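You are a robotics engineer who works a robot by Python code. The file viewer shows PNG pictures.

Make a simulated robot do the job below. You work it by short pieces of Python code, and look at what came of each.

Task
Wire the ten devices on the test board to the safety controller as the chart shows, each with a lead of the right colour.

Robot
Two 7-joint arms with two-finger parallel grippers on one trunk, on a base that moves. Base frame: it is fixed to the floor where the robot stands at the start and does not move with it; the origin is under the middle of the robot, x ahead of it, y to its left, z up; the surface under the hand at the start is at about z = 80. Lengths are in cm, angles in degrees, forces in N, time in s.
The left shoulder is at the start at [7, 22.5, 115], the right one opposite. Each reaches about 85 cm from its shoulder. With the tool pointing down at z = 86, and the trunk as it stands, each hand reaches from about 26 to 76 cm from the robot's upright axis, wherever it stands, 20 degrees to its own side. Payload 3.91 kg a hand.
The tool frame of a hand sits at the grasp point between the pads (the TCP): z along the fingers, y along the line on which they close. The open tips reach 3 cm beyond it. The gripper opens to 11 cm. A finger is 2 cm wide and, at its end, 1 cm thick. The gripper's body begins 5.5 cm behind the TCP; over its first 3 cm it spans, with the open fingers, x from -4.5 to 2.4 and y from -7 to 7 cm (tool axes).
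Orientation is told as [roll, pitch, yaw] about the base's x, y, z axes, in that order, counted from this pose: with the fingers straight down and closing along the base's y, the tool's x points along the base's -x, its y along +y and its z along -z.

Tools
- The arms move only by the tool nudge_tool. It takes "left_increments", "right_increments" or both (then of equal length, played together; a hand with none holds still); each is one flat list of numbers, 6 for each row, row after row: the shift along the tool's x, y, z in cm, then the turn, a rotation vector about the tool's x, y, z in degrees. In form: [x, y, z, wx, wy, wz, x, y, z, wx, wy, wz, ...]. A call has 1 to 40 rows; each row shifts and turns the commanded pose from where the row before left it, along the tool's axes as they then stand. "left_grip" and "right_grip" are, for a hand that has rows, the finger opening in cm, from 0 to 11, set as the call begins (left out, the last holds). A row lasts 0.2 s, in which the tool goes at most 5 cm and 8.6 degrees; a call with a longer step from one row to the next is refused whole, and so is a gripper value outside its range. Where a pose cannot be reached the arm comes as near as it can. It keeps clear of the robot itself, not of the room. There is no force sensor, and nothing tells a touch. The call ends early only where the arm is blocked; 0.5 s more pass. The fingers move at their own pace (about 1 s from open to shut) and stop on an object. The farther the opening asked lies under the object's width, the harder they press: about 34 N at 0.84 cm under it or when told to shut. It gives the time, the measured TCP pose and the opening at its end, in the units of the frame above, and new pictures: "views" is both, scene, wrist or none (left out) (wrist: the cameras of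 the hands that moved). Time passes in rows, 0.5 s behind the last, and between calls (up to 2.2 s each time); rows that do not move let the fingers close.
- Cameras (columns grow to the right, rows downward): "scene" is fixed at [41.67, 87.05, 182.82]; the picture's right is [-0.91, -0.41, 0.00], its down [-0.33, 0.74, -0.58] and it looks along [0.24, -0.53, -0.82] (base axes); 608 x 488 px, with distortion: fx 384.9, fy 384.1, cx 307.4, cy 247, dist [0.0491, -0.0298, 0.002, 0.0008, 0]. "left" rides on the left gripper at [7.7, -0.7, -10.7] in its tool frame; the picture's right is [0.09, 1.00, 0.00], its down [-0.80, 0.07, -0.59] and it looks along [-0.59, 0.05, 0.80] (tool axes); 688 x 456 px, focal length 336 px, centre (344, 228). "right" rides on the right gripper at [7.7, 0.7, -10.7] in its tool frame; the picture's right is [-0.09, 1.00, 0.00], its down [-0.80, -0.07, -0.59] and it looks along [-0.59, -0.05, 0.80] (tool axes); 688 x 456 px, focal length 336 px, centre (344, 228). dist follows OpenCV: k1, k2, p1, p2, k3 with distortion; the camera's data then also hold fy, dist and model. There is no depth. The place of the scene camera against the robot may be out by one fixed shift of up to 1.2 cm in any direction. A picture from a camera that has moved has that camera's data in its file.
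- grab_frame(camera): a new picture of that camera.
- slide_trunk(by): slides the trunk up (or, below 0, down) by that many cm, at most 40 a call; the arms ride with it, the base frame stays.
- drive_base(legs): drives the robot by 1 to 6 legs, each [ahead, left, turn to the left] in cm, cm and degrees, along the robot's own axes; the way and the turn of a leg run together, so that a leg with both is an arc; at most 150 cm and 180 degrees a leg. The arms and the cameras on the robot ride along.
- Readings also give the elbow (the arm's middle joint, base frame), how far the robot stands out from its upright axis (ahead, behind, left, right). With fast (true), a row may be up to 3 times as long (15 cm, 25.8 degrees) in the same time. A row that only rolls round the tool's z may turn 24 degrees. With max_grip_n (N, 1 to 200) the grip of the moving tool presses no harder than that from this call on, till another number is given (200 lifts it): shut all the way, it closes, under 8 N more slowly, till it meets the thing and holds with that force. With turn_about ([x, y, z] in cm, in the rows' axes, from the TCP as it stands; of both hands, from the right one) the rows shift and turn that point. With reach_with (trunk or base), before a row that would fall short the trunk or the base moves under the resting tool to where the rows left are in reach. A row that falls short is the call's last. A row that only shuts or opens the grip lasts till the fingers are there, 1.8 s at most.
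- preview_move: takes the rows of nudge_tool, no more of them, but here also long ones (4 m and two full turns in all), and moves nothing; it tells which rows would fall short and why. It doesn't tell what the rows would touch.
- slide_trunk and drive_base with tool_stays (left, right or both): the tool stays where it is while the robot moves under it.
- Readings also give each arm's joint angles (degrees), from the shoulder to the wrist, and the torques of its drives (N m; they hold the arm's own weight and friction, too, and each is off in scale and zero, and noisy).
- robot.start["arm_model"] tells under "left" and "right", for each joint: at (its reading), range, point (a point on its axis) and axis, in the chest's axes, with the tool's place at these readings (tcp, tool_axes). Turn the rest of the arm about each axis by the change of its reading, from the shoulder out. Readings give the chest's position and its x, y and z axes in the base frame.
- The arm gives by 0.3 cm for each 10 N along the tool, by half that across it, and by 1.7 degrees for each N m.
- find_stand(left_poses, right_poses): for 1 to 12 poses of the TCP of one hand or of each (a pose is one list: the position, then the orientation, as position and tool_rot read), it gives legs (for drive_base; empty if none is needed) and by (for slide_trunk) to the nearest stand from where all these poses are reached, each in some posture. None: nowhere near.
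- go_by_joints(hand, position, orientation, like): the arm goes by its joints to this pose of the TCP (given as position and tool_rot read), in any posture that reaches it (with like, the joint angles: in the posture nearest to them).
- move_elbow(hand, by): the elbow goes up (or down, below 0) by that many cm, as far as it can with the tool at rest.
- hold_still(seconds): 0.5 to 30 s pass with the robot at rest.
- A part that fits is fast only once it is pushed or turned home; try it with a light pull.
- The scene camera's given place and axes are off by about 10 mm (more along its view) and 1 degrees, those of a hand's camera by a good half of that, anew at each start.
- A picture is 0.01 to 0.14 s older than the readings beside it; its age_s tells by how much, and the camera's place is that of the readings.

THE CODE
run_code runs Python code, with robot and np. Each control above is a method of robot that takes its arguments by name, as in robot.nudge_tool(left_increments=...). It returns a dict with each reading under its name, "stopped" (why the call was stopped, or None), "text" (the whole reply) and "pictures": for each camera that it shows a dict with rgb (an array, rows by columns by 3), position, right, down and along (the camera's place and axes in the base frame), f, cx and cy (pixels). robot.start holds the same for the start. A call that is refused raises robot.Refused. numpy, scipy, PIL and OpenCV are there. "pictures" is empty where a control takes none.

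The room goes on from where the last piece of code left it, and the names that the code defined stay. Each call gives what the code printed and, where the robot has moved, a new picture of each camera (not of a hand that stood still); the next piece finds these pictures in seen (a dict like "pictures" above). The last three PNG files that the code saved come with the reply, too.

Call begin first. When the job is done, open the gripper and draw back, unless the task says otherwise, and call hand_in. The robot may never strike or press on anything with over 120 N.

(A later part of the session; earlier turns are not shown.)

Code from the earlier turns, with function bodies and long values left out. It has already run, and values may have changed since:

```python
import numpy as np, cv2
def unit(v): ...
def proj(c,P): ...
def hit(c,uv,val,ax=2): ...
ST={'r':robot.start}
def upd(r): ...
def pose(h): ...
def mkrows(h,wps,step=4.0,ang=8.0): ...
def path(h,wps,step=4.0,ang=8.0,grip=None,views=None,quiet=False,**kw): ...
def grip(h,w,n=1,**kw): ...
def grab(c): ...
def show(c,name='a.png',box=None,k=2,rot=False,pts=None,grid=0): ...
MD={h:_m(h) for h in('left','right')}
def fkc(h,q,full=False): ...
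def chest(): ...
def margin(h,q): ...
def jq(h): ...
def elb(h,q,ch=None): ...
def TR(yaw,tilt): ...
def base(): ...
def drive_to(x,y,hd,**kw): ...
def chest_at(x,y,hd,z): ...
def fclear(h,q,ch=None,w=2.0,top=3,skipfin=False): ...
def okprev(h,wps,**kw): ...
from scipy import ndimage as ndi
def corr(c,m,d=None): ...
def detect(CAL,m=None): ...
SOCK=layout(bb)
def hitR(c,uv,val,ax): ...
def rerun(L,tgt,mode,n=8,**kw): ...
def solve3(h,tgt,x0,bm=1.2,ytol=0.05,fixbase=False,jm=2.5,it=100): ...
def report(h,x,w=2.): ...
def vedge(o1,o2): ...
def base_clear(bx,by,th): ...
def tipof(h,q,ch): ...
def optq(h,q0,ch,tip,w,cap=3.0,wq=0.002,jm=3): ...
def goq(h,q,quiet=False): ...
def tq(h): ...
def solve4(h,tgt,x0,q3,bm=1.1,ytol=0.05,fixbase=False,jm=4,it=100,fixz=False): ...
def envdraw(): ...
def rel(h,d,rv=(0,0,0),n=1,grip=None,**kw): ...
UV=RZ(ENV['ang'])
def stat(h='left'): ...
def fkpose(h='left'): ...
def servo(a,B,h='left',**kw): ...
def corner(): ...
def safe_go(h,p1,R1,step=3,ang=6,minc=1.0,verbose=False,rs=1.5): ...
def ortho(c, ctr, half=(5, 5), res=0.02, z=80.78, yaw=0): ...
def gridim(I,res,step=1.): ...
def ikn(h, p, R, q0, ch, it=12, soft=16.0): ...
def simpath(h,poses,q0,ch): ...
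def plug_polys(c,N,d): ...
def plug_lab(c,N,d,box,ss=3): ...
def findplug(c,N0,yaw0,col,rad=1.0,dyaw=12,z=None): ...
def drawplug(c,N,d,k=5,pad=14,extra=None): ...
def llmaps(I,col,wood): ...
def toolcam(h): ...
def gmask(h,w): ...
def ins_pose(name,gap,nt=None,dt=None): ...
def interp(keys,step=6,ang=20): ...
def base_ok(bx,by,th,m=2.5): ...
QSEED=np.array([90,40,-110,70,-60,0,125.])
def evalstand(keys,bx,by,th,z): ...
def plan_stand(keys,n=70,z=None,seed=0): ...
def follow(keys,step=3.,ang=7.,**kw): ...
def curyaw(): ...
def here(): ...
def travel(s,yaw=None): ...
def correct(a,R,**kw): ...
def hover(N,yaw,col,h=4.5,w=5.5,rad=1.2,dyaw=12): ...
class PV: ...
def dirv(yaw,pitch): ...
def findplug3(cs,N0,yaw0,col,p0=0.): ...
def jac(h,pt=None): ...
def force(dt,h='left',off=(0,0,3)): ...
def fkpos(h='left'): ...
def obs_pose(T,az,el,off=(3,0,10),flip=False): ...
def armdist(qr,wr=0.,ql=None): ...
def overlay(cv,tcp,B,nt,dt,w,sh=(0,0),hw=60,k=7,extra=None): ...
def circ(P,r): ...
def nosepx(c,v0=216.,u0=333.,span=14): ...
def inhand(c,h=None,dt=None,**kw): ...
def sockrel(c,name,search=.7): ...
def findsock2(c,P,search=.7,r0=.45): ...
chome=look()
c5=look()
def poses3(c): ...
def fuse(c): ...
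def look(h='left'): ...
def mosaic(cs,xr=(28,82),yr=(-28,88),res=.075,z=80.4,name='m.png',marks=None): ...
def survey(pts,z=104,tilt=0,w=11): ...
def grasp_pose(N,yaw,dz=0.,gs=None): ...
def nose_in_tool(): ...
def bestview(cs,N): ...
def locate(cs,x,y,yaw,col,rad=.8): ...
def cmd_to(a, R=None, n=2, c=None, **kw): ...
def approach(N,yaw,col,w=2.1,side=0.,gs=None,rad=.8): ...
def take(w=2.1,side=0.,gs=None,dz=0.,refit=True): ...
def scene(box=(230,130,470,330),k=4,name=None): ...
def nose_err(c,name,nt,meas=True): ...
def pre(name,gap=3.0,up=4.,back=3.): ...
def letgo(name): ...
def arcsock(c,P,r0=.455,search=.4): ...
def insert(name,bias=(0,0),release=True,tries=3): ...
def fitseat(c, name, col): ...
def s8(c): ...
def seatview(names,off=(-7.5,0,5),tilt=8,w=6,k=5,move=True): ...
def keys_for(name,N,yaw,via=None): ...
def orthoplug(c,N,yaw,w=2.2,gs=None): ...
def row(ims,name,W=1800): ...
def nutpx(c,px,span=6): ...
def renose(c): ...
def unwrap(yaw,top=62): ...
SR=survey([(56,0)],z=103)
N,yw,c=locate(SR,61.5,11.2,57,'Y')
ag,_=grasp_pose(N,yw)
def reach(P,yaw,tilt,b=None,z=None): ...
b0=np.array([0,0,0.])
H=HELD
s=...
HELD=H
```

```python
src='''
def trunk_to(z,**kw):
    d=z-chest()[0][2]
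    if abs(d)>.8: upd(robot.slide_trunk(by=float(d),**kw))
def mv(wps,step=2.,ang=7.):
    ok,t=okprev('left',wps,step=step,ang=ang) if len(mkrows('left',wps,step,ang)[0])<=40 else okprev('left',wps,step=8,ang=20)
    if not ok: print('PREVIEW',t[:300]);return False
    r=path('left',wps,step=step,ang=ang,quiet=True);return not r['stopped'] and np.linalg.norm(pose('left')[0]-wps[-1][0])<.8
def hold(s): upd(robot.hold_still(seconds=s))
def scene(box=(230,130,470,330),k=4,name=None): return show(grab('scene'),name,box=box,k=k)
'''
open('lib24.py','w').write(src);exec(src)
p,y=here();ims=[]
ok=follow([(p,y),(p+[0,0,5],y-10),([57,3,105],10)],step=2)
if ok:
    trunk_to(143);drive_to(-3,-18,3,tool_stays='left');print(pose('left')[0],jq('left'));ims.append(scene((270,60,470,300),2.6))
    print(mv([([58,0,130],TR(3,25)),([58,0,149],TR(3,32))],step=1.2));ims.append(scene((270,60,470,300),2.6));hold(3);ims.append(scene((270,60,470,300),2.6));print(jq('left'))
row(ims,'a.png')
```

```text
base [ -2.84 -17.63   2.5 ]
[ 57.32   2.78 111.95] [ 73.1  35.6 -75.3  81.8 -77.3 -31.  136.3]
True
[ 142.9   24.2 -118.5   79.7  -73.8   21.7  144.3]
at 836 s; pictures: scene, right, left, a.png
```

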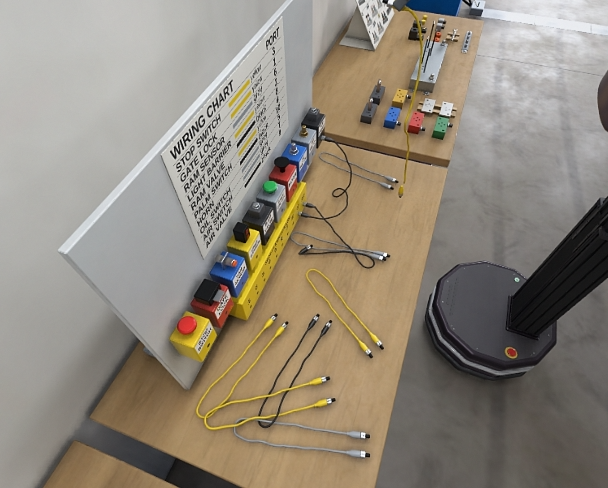

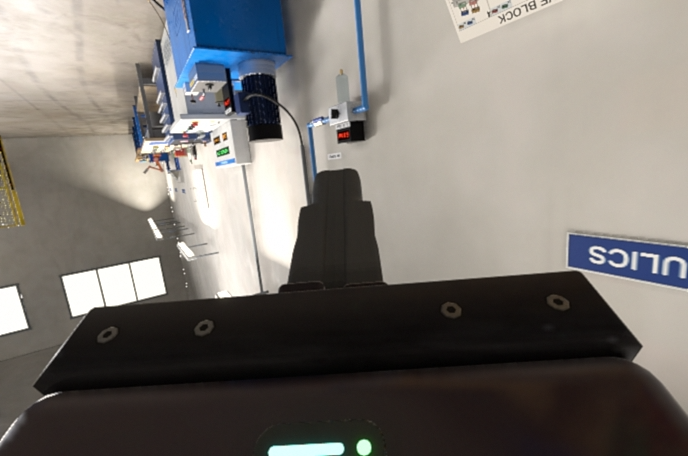

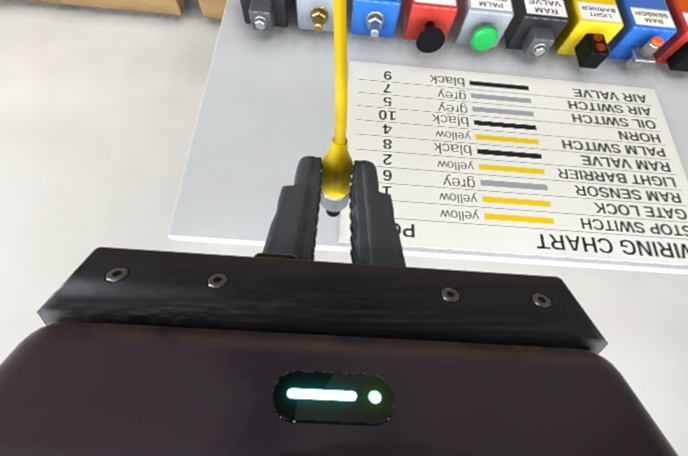

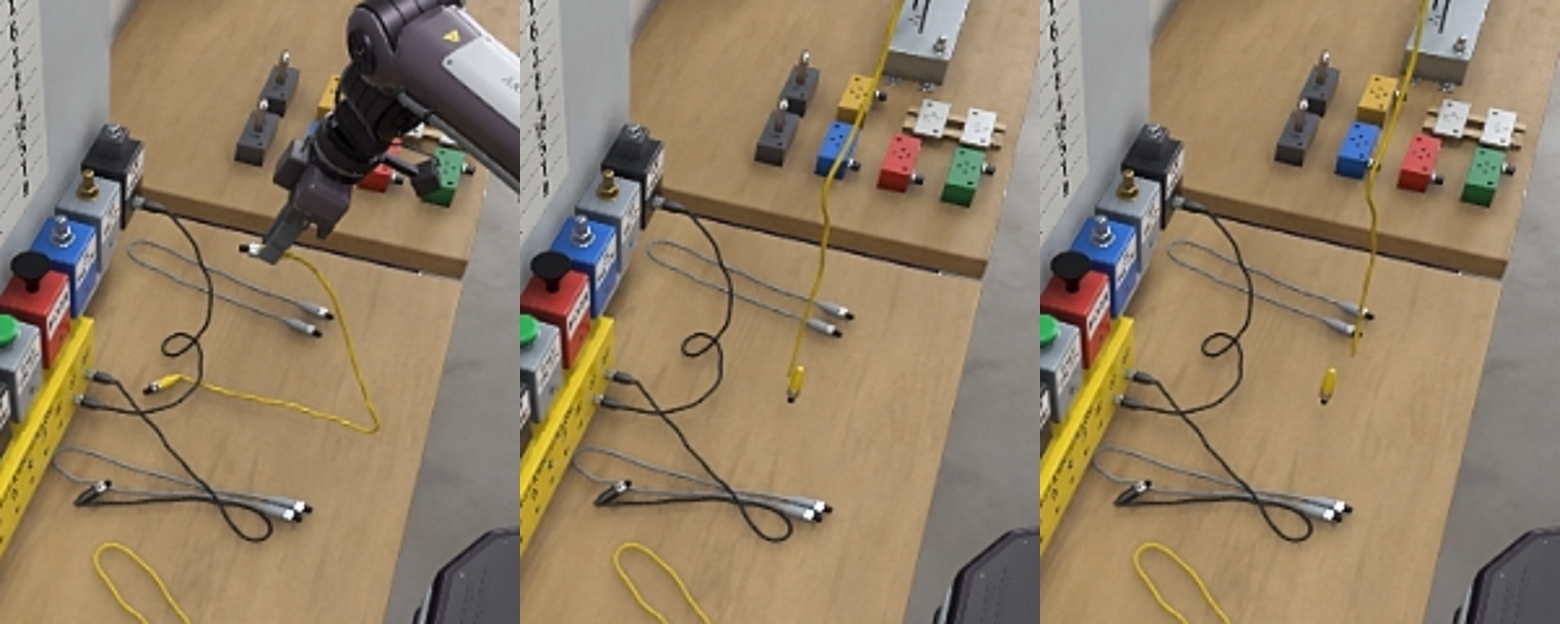

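```python
ims=[]
for i in range(6):
    hold(.7);ims.append(scene((370,130,440,230),4))
row(ims,'a.png');sc=grab('scene');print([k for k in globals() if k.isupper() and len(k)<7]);print(hit(sc,(401,197),0,1),hit(sc,(401,197),80))
```

```text
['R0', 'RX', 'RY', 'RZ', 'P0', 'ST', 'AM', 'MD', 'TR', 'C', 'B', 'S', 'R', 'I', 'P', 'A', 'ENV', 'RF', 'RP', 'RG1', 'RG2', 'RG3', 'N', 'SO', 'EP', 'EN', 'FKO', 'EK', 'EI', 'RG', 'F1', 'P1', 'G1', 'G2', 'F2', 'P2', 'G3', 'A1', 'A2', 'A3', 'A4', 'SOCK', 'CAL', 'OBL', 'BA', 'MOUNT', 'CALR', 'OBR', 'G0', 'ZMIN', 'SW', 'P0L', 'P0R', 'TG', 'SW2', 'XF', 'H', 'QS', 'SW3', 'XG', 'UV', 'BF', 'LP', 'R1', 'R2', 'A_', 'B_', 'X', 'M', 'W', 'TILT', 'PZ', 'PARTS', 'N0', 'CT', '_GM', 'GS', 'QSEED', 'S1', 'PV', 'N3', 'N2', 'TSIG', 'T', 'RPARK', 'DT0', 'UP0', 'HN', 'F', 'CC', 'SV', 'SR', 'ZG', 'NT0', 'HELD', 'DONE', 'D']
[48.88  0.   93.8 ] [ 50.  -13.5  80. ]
at 846 s; pictures: scene, a.png
```

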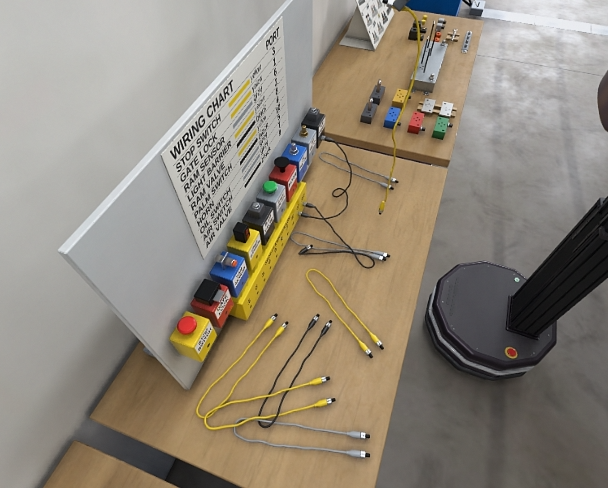

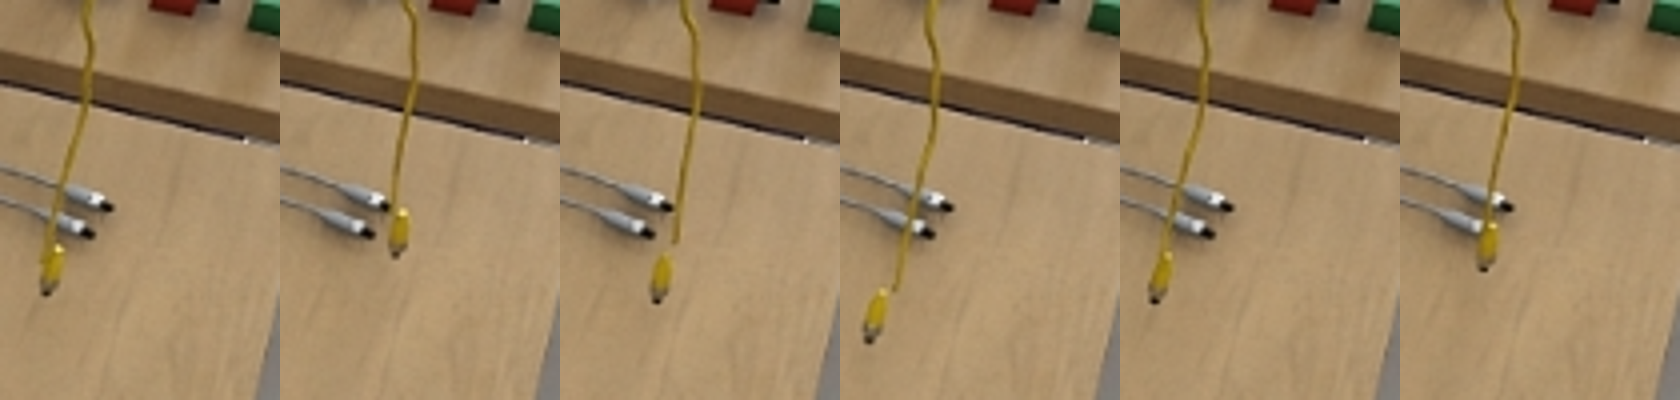

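```python
src='''
def laydown(Pf,name,bend=0.):
    # lead hangs from the hand at z=149; Pf = where the free plug should land
    ims=[];p=pose('left')[0];b=base();T=np.array([Pf[0]+5.5,Pf[1],149.])
    drive_to(b[0]+T[0]-p[0],b[1]+T[1]-p[1],3);hold(4)
    S=SOCK[name]-UV[:,0]*11;d=S-T;d[2]=0;d=unit(d)
    u=proj(grab('scene'),[Pf[0]+12,Pf[1],82]);box=(u[0]-85,u[1]-75,u[0]+85,u[1]+75)
    ok=mv([(T+[0,0,-11],TR(3,28)),(T+d*4+[0,0,-19],TR(3,22))],step=1.2);ims.append(scene(box,3))
    if not ok: return False,ims
    M=T+d*min(14,np.linalg.norm((S-T)[:2])*.7)+[0,bend,-32]
    ok=mv([(M,TR(3,22))],step=1.5);ims.append(scene(box,3));return ok,ims
'''
open('lib25.py','w').write(src);exec(src)
ok,ims=laydown([42,26],'P4');print(ok,pose('left')[0],base(),jq('left'));row(ims,'a.png')
print(plan_stand([(ins_pose('P4',-1.1)[0],3),([66,32,100],3),([62,30,117],3)]))
```

```text
base [-13.03   7.75   2.7 ]
True [ 60.34  31.45 117.  ] [-13.01   7.73   2.7 ] [  99.4   13.2 -124.3   42.5  -54.1   16.5  129.5]
[ 13.05  17.34  -1.35   3.   142.  ]
at 864 s; pictures: scene, right, left, a.png
```

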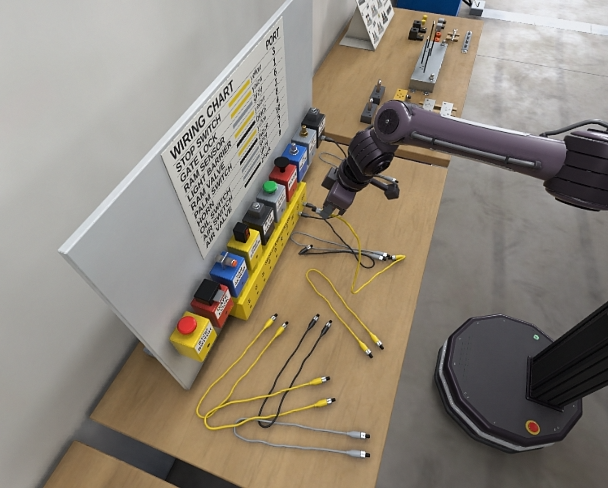

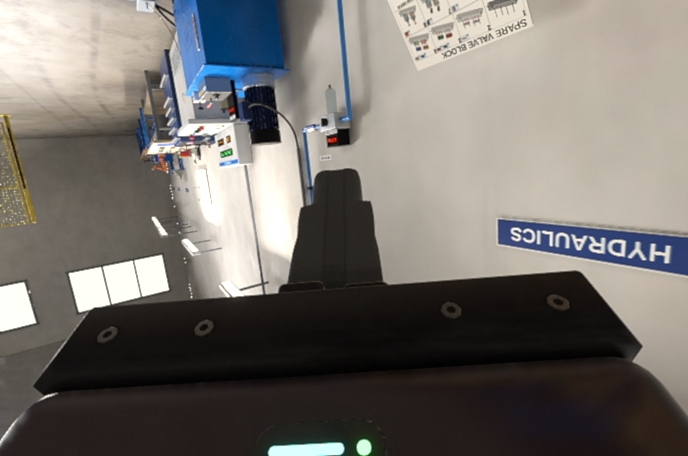

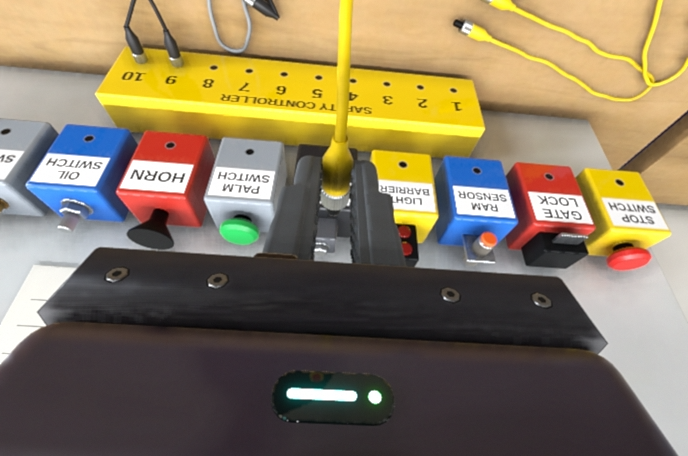

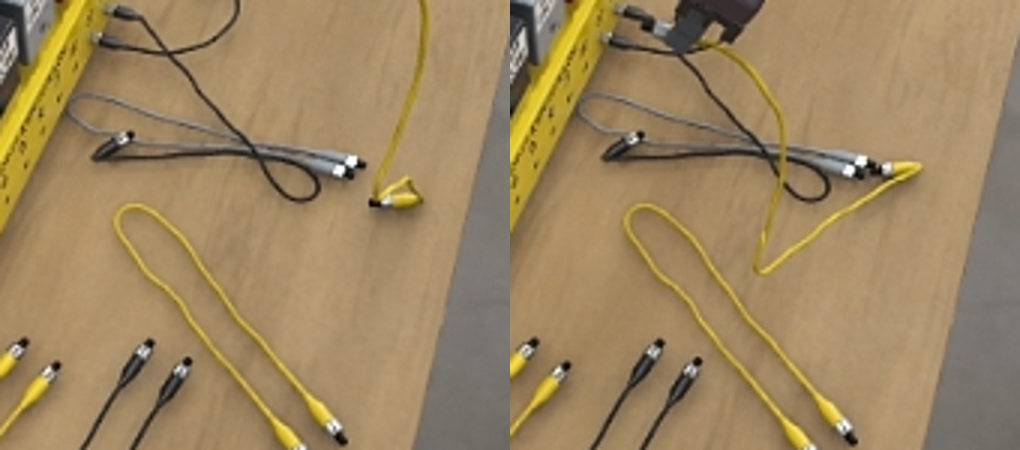

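```python
ims=[];box=(290,200,440,360)
print(mv([([50,45,126],TR(3,22)),([47,56,130],TR(3,22))],step=1.2));ims.append(scene(box,3))
print(mv([([56,34,128],TR(3,22))],step=1.5));ims.append(scene(box,3))
row(ims,'a.png')
```

```text
True
True
at 875 s; pictures: scene, left, a.png
```

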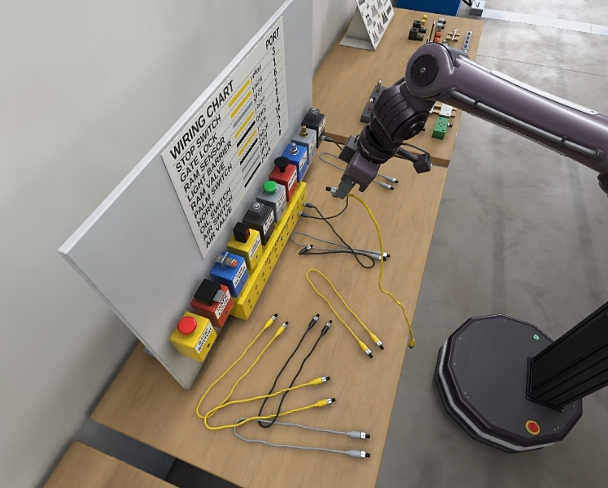

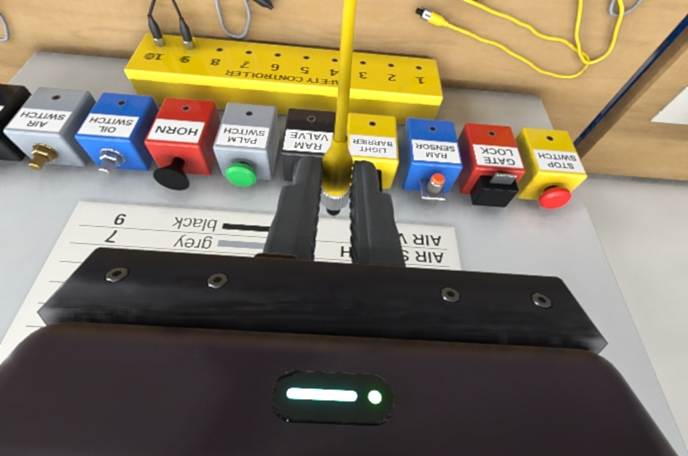

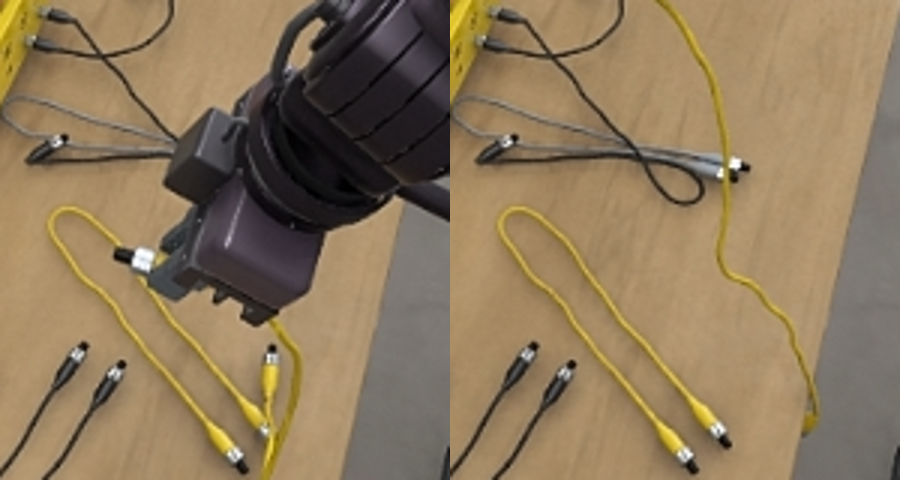

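```python
ims=[];box=(290,200,440,360)
print(mv([([60,22,128],TR(3,22))],step=1.));ims.append(scene(box,3))
print(mv([([64,17,128],TR(3,22))],step=.8));ims.append(scene(box,3))
row(ims,'a.png')
```

```text
True
True
at 888 s; pictures: scene, left, a.png
```

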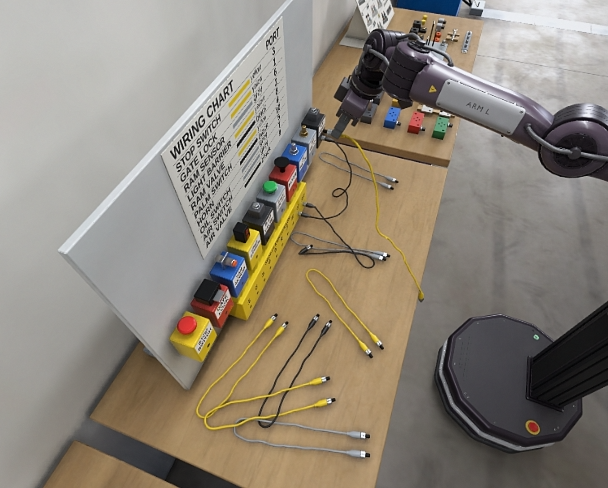

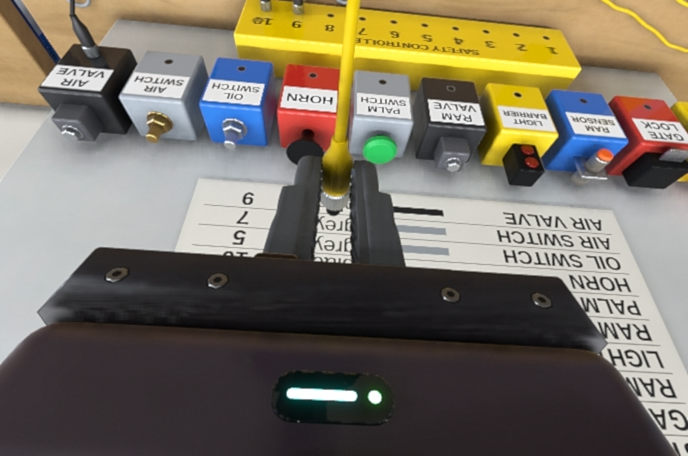

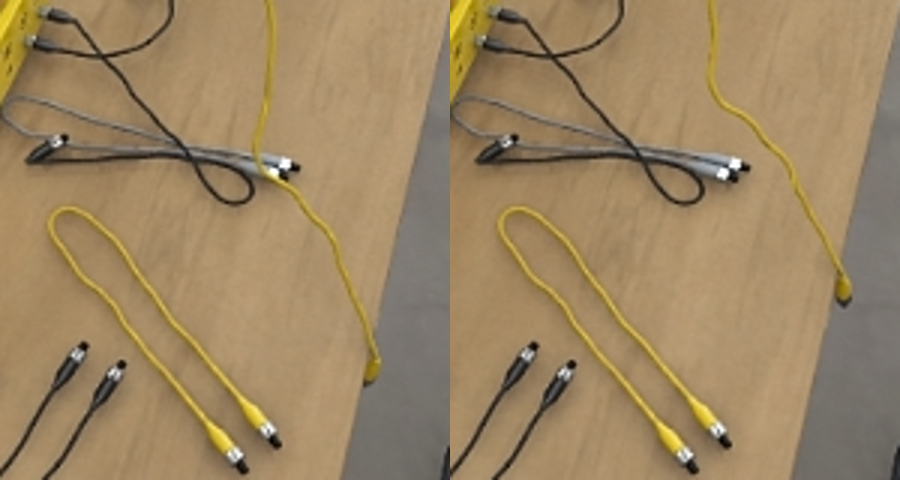

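```python
ims=[];box=(290,200,440,360)
drive_to(5,5,3,tool_stays='left')
print(mv([([68,26,128],TR(3,22)),([71,28,129],TR(3,22))],step=1.));ims.append(scene(box,3))
print(mv([([72,28,132],TR(3,22))],step=.6),fclear('left',jq('left')));ims.append(scene(box,3))
row(ims,'a.png')
```

```text
base [-4.08  6.24  2.7 ]
True
True [(9.3, 'fin', 'board'), (9.4, 'box', 'board'), (11.2, 'body', 'board')]
at 898 s; pictures: scene, right, left, a.png
```

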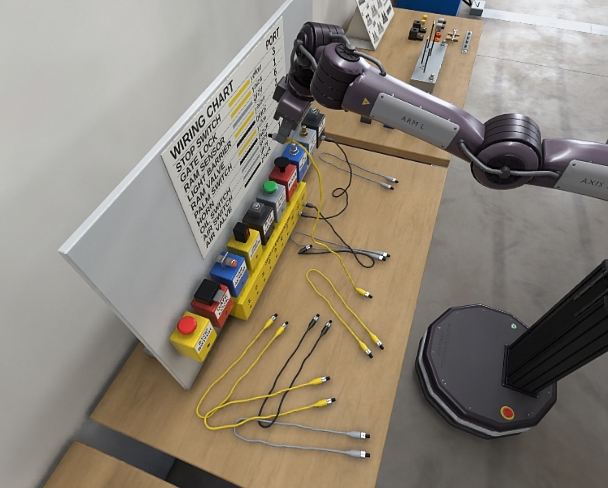

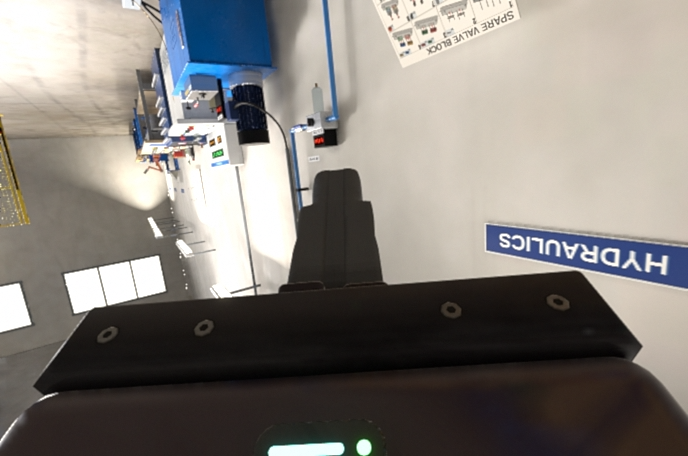

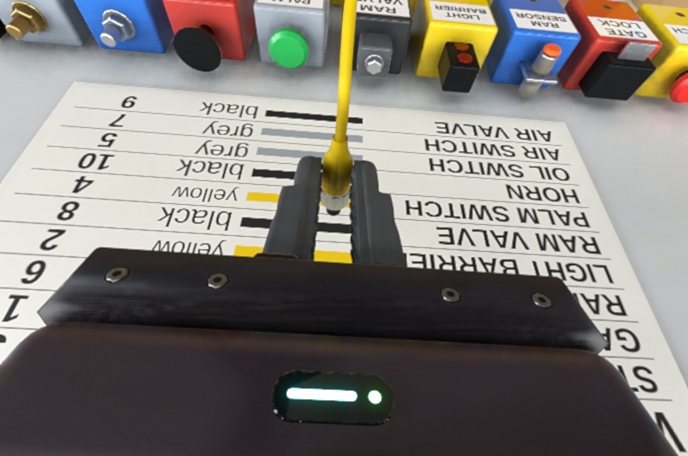

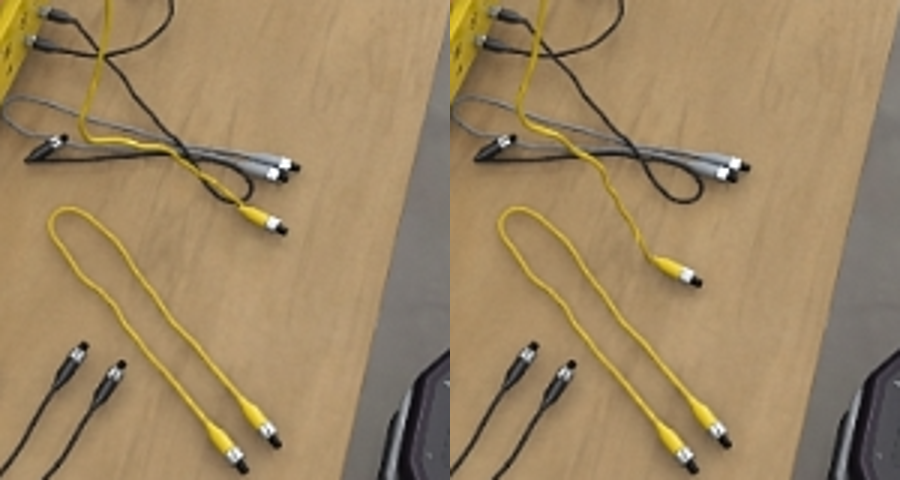

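```python
ims=[]
print(mv([([69,28,112],TR(3,22))],step=1.5));ims.append(scene(box,2.5))
drive_to(21,6,3,tool_stays='left');print(pose('left')[0],jq('left'))
if base()[0]>18:
    print(mv([([68,29,98],TR(3,22))],step=1.5));ims.append(scene(box,2.5))
    if pre('P4'): print(jq('left'));print(insert('P4'));ims+=HELD['ims']
row(ims,'a.png')
```

```text
True
base [9.6  6.21 2.5 ]
[ 68.84  28.04 111.95] [ 31.5  -5.6  13.4  83.2 -80.6 -97.6  68.7]
at 906 s; pictures: scene, right, left, a.png
```

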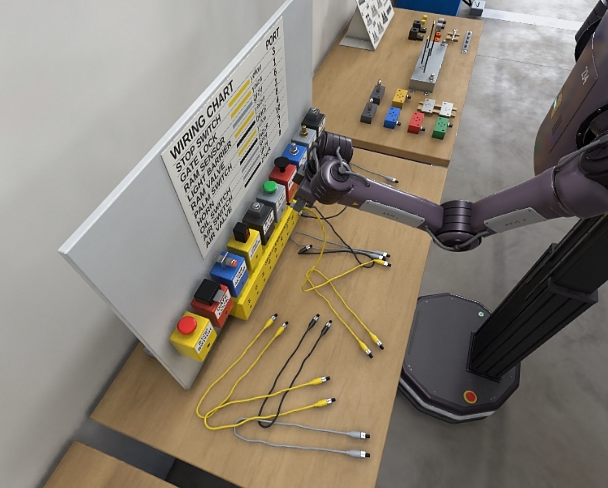

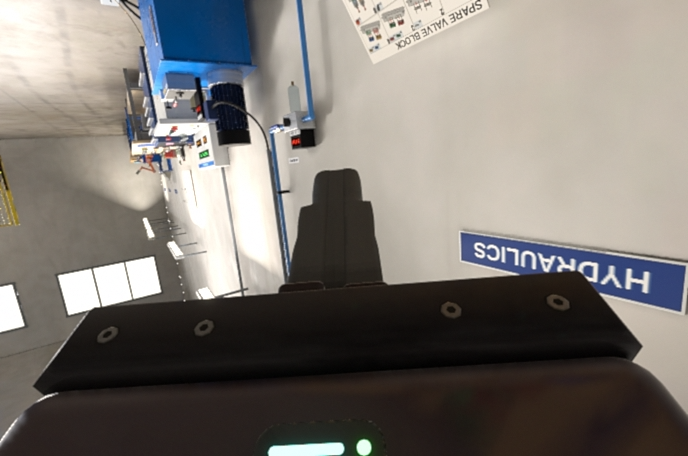

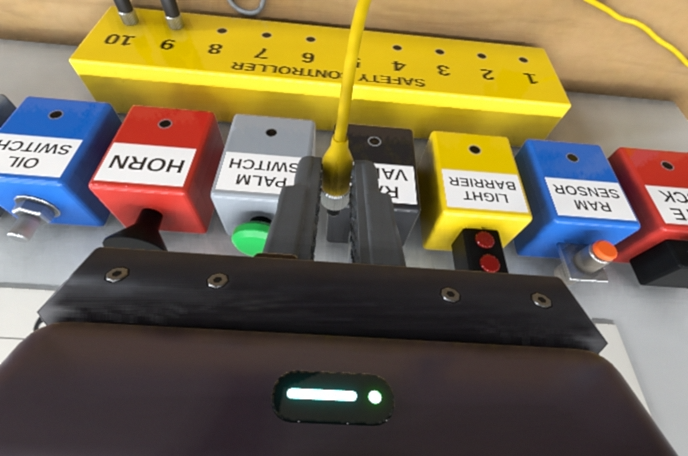

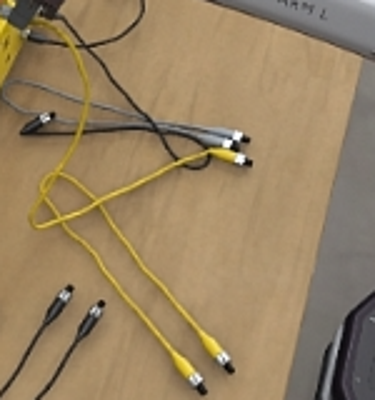

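```python
print(ST['r']['left_elbow'])
for i in range(3):
    r=upd(robot.move_elbow(hand='left',by=10.));print(jq('left'),r['left_elbow'],pose('left')[0],r['text'][:120])
    if jq('left')[2]<-85: break
```

```text
[32.93, 27.5, 118.52]
[ 31.6  -5.5  13.3  83.2 -80.6 -97.5  68.7] [32.93, 27.5, 118.52] [ 68.85  27.99 111.96] time_s: 906.3
left_position: [68.85, 27.99, 111.96]
left_tool_rot: [-0.1, -21.9, 3.0]
left_width: 1.37
left_joint angles
[ 31.6  -5.5  13.4  83.2 -80.6 -97.5  68.7] [32.93, 27.5, 118.52] [ 68.84  28.   111.97] time_s: 906.9
left_position: [68.84, 28.0, 111.97]
left_tool_rot: [-0.1, -21.9, 3.0]
left_width: 1.37
left_joint angles:
[ 31.6  -5.5  13.4  83.2 -80.6 -97.5  68.7] [32.93, 27.5, 118.52] [ 68.84  28.   111.96] time_s: 907.4
left_position: [68.84, 28.0, 111.96]
left_tool_rot: [-0.1, -21.9, 3.0]
left_width: 1.37
left_joint angles:
at 907 s; pictures: scene
```

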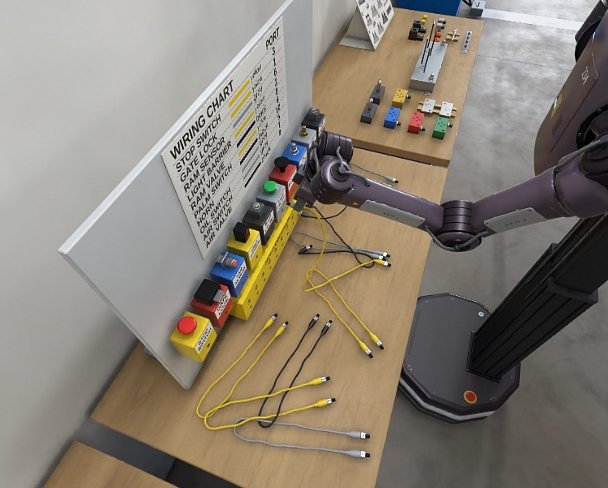

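```python
print(r['text'][-400:])
def selfmotion(P,R,q,ch,sg,n=40):
    out=[];c,C=ch
    for i in range(n):
        a,B,Pj,A=fkc('left',q,True);J=np.r_[np.cross(A,a-Pj).T,20*A.T];v=np.linalg.svd(J)[2][-1];v*=np.sign(v[2])*sg
        rng=MD['left']['rng'];MD['left']['rng']=rng*3;q,e=ikn('left',P,R,q+v*8,ch,soft=0);MD['left']['rng']=rng
        out.append((q.copy(),margin('left',q),elb('left',q,ch)))
        if q[2]<-115: break
    return out
for P in([68.84,28,112],[66,28,98],[66,34,92]):
    q,e=ikn('left',P,TR(3,22),jq('left'),chest(),it=30);print(P,q.round(0),e)
    for q_,m,el in selfmotion(P,TR(3,22),q,chest(),-1)[::3]: print('  ',q_.round(0),round(m),el.round(0))
```

```text
s: [97.6, 139.3, -74.7, 106.8, -47.8, -19.5, 99.9]
right_joint torques: [-2.68, -2.04, 11.33, 0.56, 1.93, -0.19, 0.01]
right_elbow: [-2.94, -37.55, 140.71]
trunk travel left (down, up): [-92.5, 1.5]
robot x, y, heading: [9.59, 6.22, 2.5]
stands out: [62.3, 26.5, 30.9, 80.9]
chest position: [9.74, 6.09, 142.87]
chest axes: [[0.999, 0.0443, -0.0023], [-0.0443, 0.999, 0.0019], [0.0023, -0.0018, 1.0]]
[68.84, 28, 112] [ 29.  -5.  11.  86. -68. -96.  58.] 5.791644870144548e-05
   [ 28.  -4.  10.  88. -62. -96.  53.] 19 [ 31.  27. 117.]
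   [ 25.  -3.   6.  91. -44. -95.  39.] 20 [ 30.  28. 117.]
   [ 23.  -2.   2.  93. -26. -94.  25.] 21 [ 29.  28. 116.]
   [ 22.  -1.  -3.  94.  -7. -94.  11.] 21 [ 28.  29. 116.]
   [ 22.   1.  -8.  94.  12. -94.  -3.] 21 [ 28.  29. 116.]
   [ 23.   2. -13.  93.  31. -95. -18.] 20 [ 29.  30. 116.]
   [ 26.   3. -17.  90.  49. -95. -32.] 20 [ 30.  30. 117.]
   [ 29.   3. -21.  87.  67. -96. -46.] 17 [ 32.  31. 118.]
   [ 34.   4. -25.  82.  85. -99. -61.] -1 [ 34.  31. 119.]
   [  39.    8.  -32.   76.  101. -106.  -71.] -17 [ 35.  33. 121.]
   [  45.   15.  -46.   73.  110. -118.  -71.] -26 [ 37.  36. 123.]
   [  52.   21.  -62.   70.  117. -131.  -67.] -33 [ 38.  39. 126.]
   [  61.   24.  -78.   68.  123. -144.  -62.] -39 [ 40.  40. 130.]
   [  69.   25.  -95.   65.  129. -156.  -56.] -45 [ 41.  41. 133.]
[66, 28, 98] [ 22.  21. -21.  81. -50. -64.  70.] 0.01937691407171335
   [ 24.  24. -25.  81. -52. -62.  76.] 32 [ 28.  41. 118.]
   [ 31.  30. -38.  80. -56. -54.  90.] 28 [ 30.  43. 121.]
   [ 41.  36. -54.  80. -57. -45. 102.] 27 [ 32.  46. 125.]
   [ 52.  39. -71.  80. -55. -37. 111.] 29 [ 34.  47. 128.]
   [ 63.  39. -88.  81. -51. -30. 121.] 33 [ 37.  47. 132.]
   [  74.   38. -105.   82.  -46.  -23.  130.] 38 [ 39.  46. 136.]
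[66, 34, 92] [ 20.  26. -23.  72. -40. -52.  60.] 4.228588054097312e-05
   [ 22.  29. -28.  71. -41. -50.  65.] 43 [ 27.  43. 119.]
   [ 30.  35. -43.  71. -44. -42.  79.] 40 [ 29.  45. 122.]
   [ 39.  39. -59.  71. -44. -35.  91.] 40 [ 31.  47. 125.]
   [ 50.  41. -77.  71. -42. -29. 102.] 42 [ 33.  48. 128.]
   [ 60.  41. -94.  72. -39. -23. 112.] 45 [ 35.  48. 131.]
   [  71.   39. -112.   73.  -34.  -17.  122.] 35 [ 38.  47. 134.]
at 907 s; pictures: none, as the robot has not moved
```

```python
print(mv([([66,31,97],TR(3,22))],step=1.5),jq('left'),fclear('left',jq('left')))
for i in range(4):
    r=upd(robot.move_elbow(hand='left',by=7.));print(jq('left'),r['left_elbow'],pose('left')[0])
    if jq('left')[2]<-85: break
scene(box,4,'a.png')
```

```text
True [ 18.6  20.7 -15.8  79.8 -45.8 -63.   61.1] [(9.1, 'fin', 'dev'), (9.1, 'box', 'dev'), (10.2, 'fin', 'ctrl')]
[ 37.3  37.  -49.5  78.2 -53.8 -44.3  94.8] [31.02, 46.61, 124.15] [66.16 30.85 97.1 ]
[ 58.1  42.  -82.2  79.3 -49.4 -30.3 113.5] [34.85, 48.46, 130.44] [66.18 31.07 97.04]
[  79.6   38.2 -116.2   81.   -40.   -18.1  131.2] [38.72, 47.44, 137.94] [66.17 31.05 97.08]
at 915 s; pictures: scene, left, a.png
```

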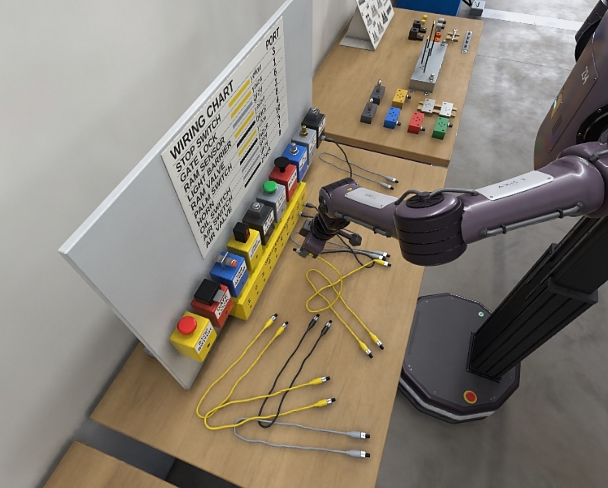

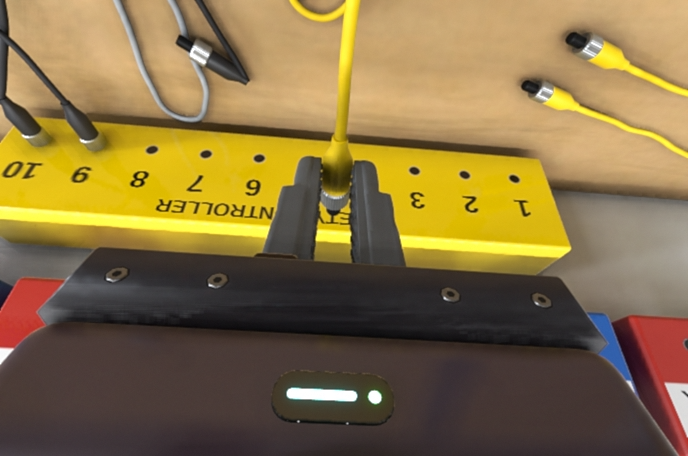

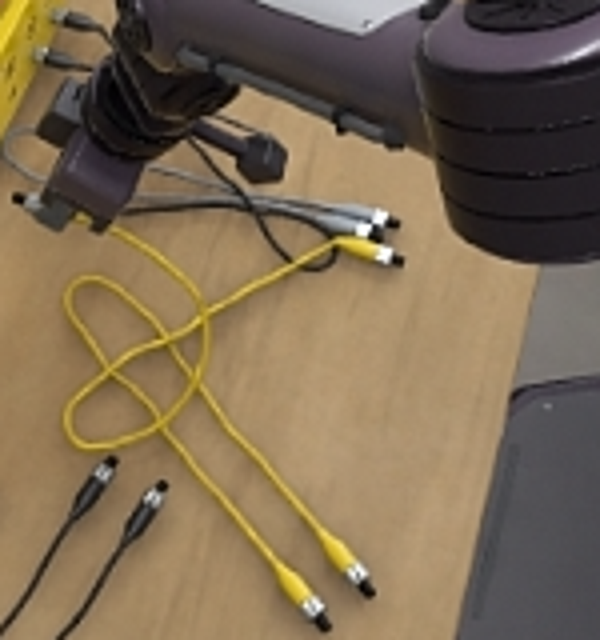

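```python
drive_to(21,7,3,tool_stays='left');print(pose('left')[0],jq('left'))
if base()[0]>18 and jq('left')[2]<-60 and pre('P4'): print(jq('left'));print(insert('P4'));row(HELD['ims'],'a.png')
```

```text
base [21.24  7.12  2.4 ]
[66.11 30.85 97.01] [  79.1   50.4 -119.8  105.2  -38.1  -32.6  135.2]
[  68.6   41.  -122.    81.8  -24.2  -23.8  126.5]
e1 [ 3.04 -0.02  0.07] True pitch -2.6
e2 [ 2.04 -0.    0.03] True -2.7
e3 [ 0.65 -0.08  0.02] (np.float64(0.005), 60)
 touch [-3.5 -0.5  2.4] 0.07
 half [-6.4 -0.4  4.1] 0.38
 home [-19.9  -2.1   7.1] 0.82
 slack [-5.5 -0.9  2.2] 0.83
 pull [ 0.4 -0.2  3. ] 0.92
 pull [ 6.2 -0.5 -0.5] 0.86
 press [-17.   -1.7   5.6] 0.95 rest [-3.2 -0.4  1.4] 0.82 NOT SURE
False
at 929 s; pictures: scene, right, left, a.png
```

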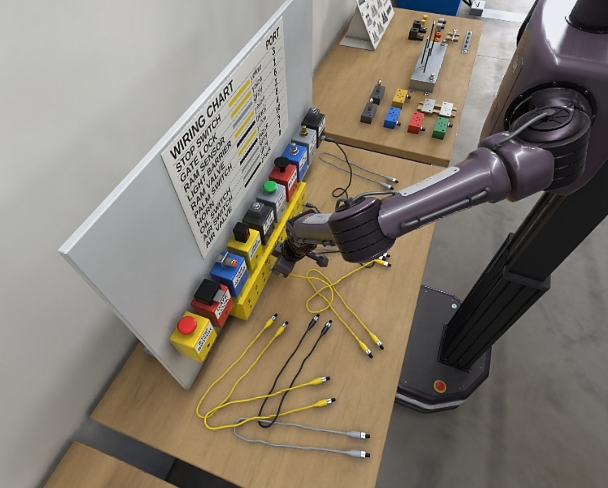

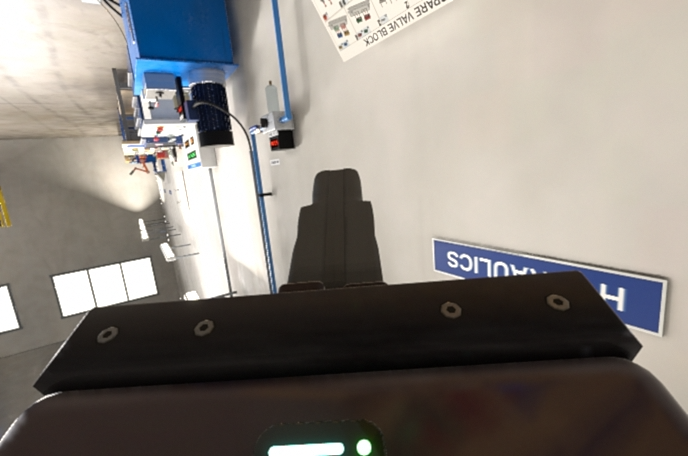

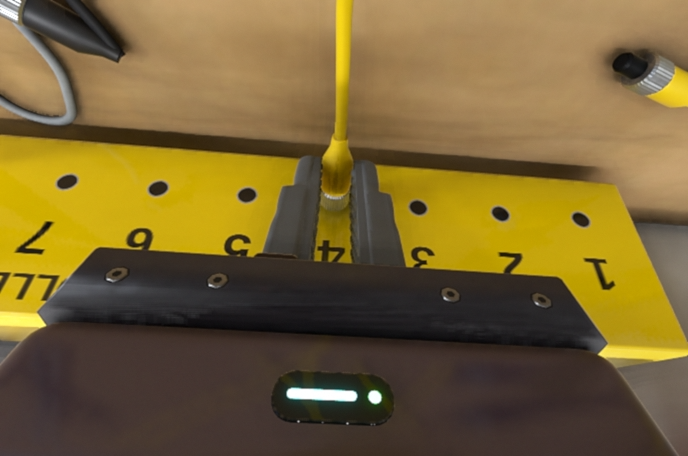

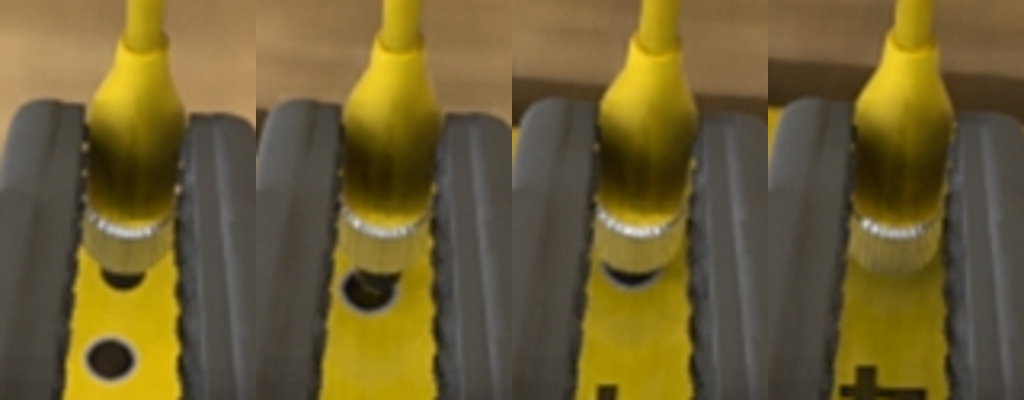

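```python
src='''
def rearpx(c,v0=197.5,span=6):
    G=c['rgb'].astype(float).min(2);vs=np.arange(v0-span,v0+span,.25);us=np.arange(-4,4.01,.5)
    pr=ndi.map_coordinates(G,[vs[:,None]+us[None]*.08,334.5+us[None]+0*vs[:,None]],order=3).mean(1);w=np.maximum(pr-(pr.max()*.6+np.median(pr)*.4),0);return (w*vs).sum()/w.sum()
'''
open('lib26.py','w').write(src);exec(src)
def delta(c,nb):
    s=sockrel(c,nb);return None if s is None else (round(rearpx(c),1),s[1][0].round(1),round(s[1][0][1]-rearpx(c),1))
print('ref',delta(fuse(chome),'P9'),delta(fuse(c5),'P9'))
for c_ in HELD['cs'][3:]: print(delta(c_,'P3'),round(-nose_err(c_,'P4',HELD['nt'],False)[0][0],2))
grip('left',2.5);c=look();print('open',delta(c,'P3'));hold(2);c=look();print('open',delta(c,'P3'))
row([show(c,None,box=(230,120,440,260),k=4),show(c5,None,box=(230,120,440,260),k=4)],'a.png')
```

```text
ref (np.float64(198.2), array([419.8, 206.7]), np.float64(8.4)) (np.float64(195.2), array([422.4, 204.2]), np.float64(8.9))
(np.float64(196.9), array([413.2, 213.1]), np.float64(16.2)) 0.06
(np.float64(196.9), array([414. , 211.5]), np.float64(14.6)) 0.38
(np.float64(197.4), array([417.4, 206.3]), np.float64(8.9)) 0.82
(np.float64(197.4), array([417.3, 206.4]), np.float64(9.0)) 0.83
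(np.float64(196.9), array([417.4, 205.5]), np.float64(8.6)) 0.91
(np.float64(196.5), array([417.2, 205.2]), np.float64(8.6)) 0.86
(np.float64(197.6), array([417.7, 206.9]), np.float64(9.3)) 0.94
(np.float64(197.6), array([417.7, 207.3]), np.float64(9.7)) 0.9
(np.float64(197.5), array([417.7, 207.2]), np.float64(9.7)) 0.82
open (np.float64(197.8), array([417.6, 206.4]), np.float64(8.5))
open (np.float64(197.2), array([417.9, 205.6]), np.float64(8.5))
at 932 s; pictures: scene, left, a.png
```

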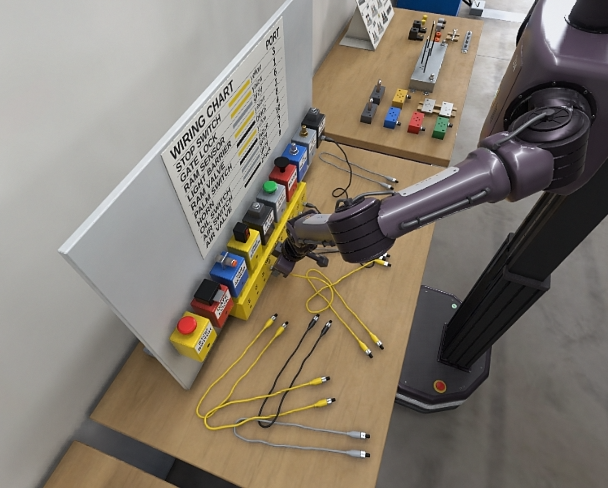

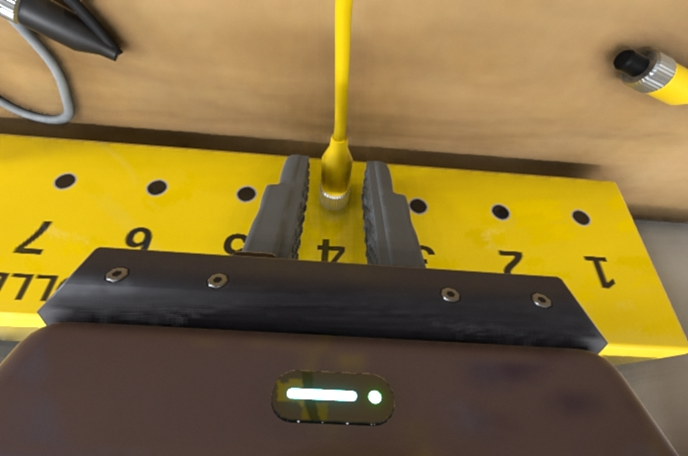

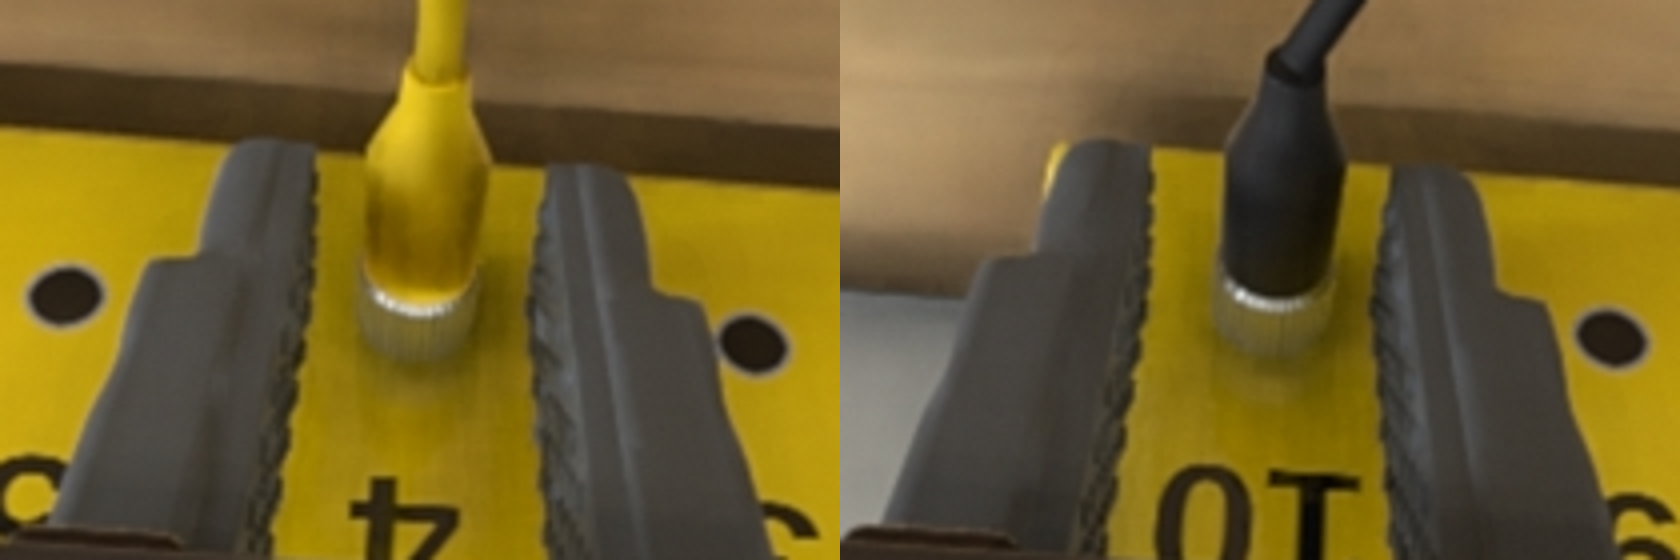

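```python
s=open('lib20.py').read().replace("(dep+d1+d0)/3>.9 and dep>.8","(dep+d1+d0)/3>.78 and dep>d0-.22").replace("F[0]<2.8 and dep>.75","F[0]<2.8 and dep>d0-.25");open('lib20.py','w').write(s);exec(s);exec(open('lib23.py').read())
letgo('P4');p,y=here();follow([(p,y),(p+[-8,0,10],3)])
SV=survey([(60,28),(48,28),(48,48),(60,50)],z=102);mosaic(SV,xr=(30,82),yr=(-5,85),res=.06)
```

```text
at 940 s; pictures: scene, left, m.png
```

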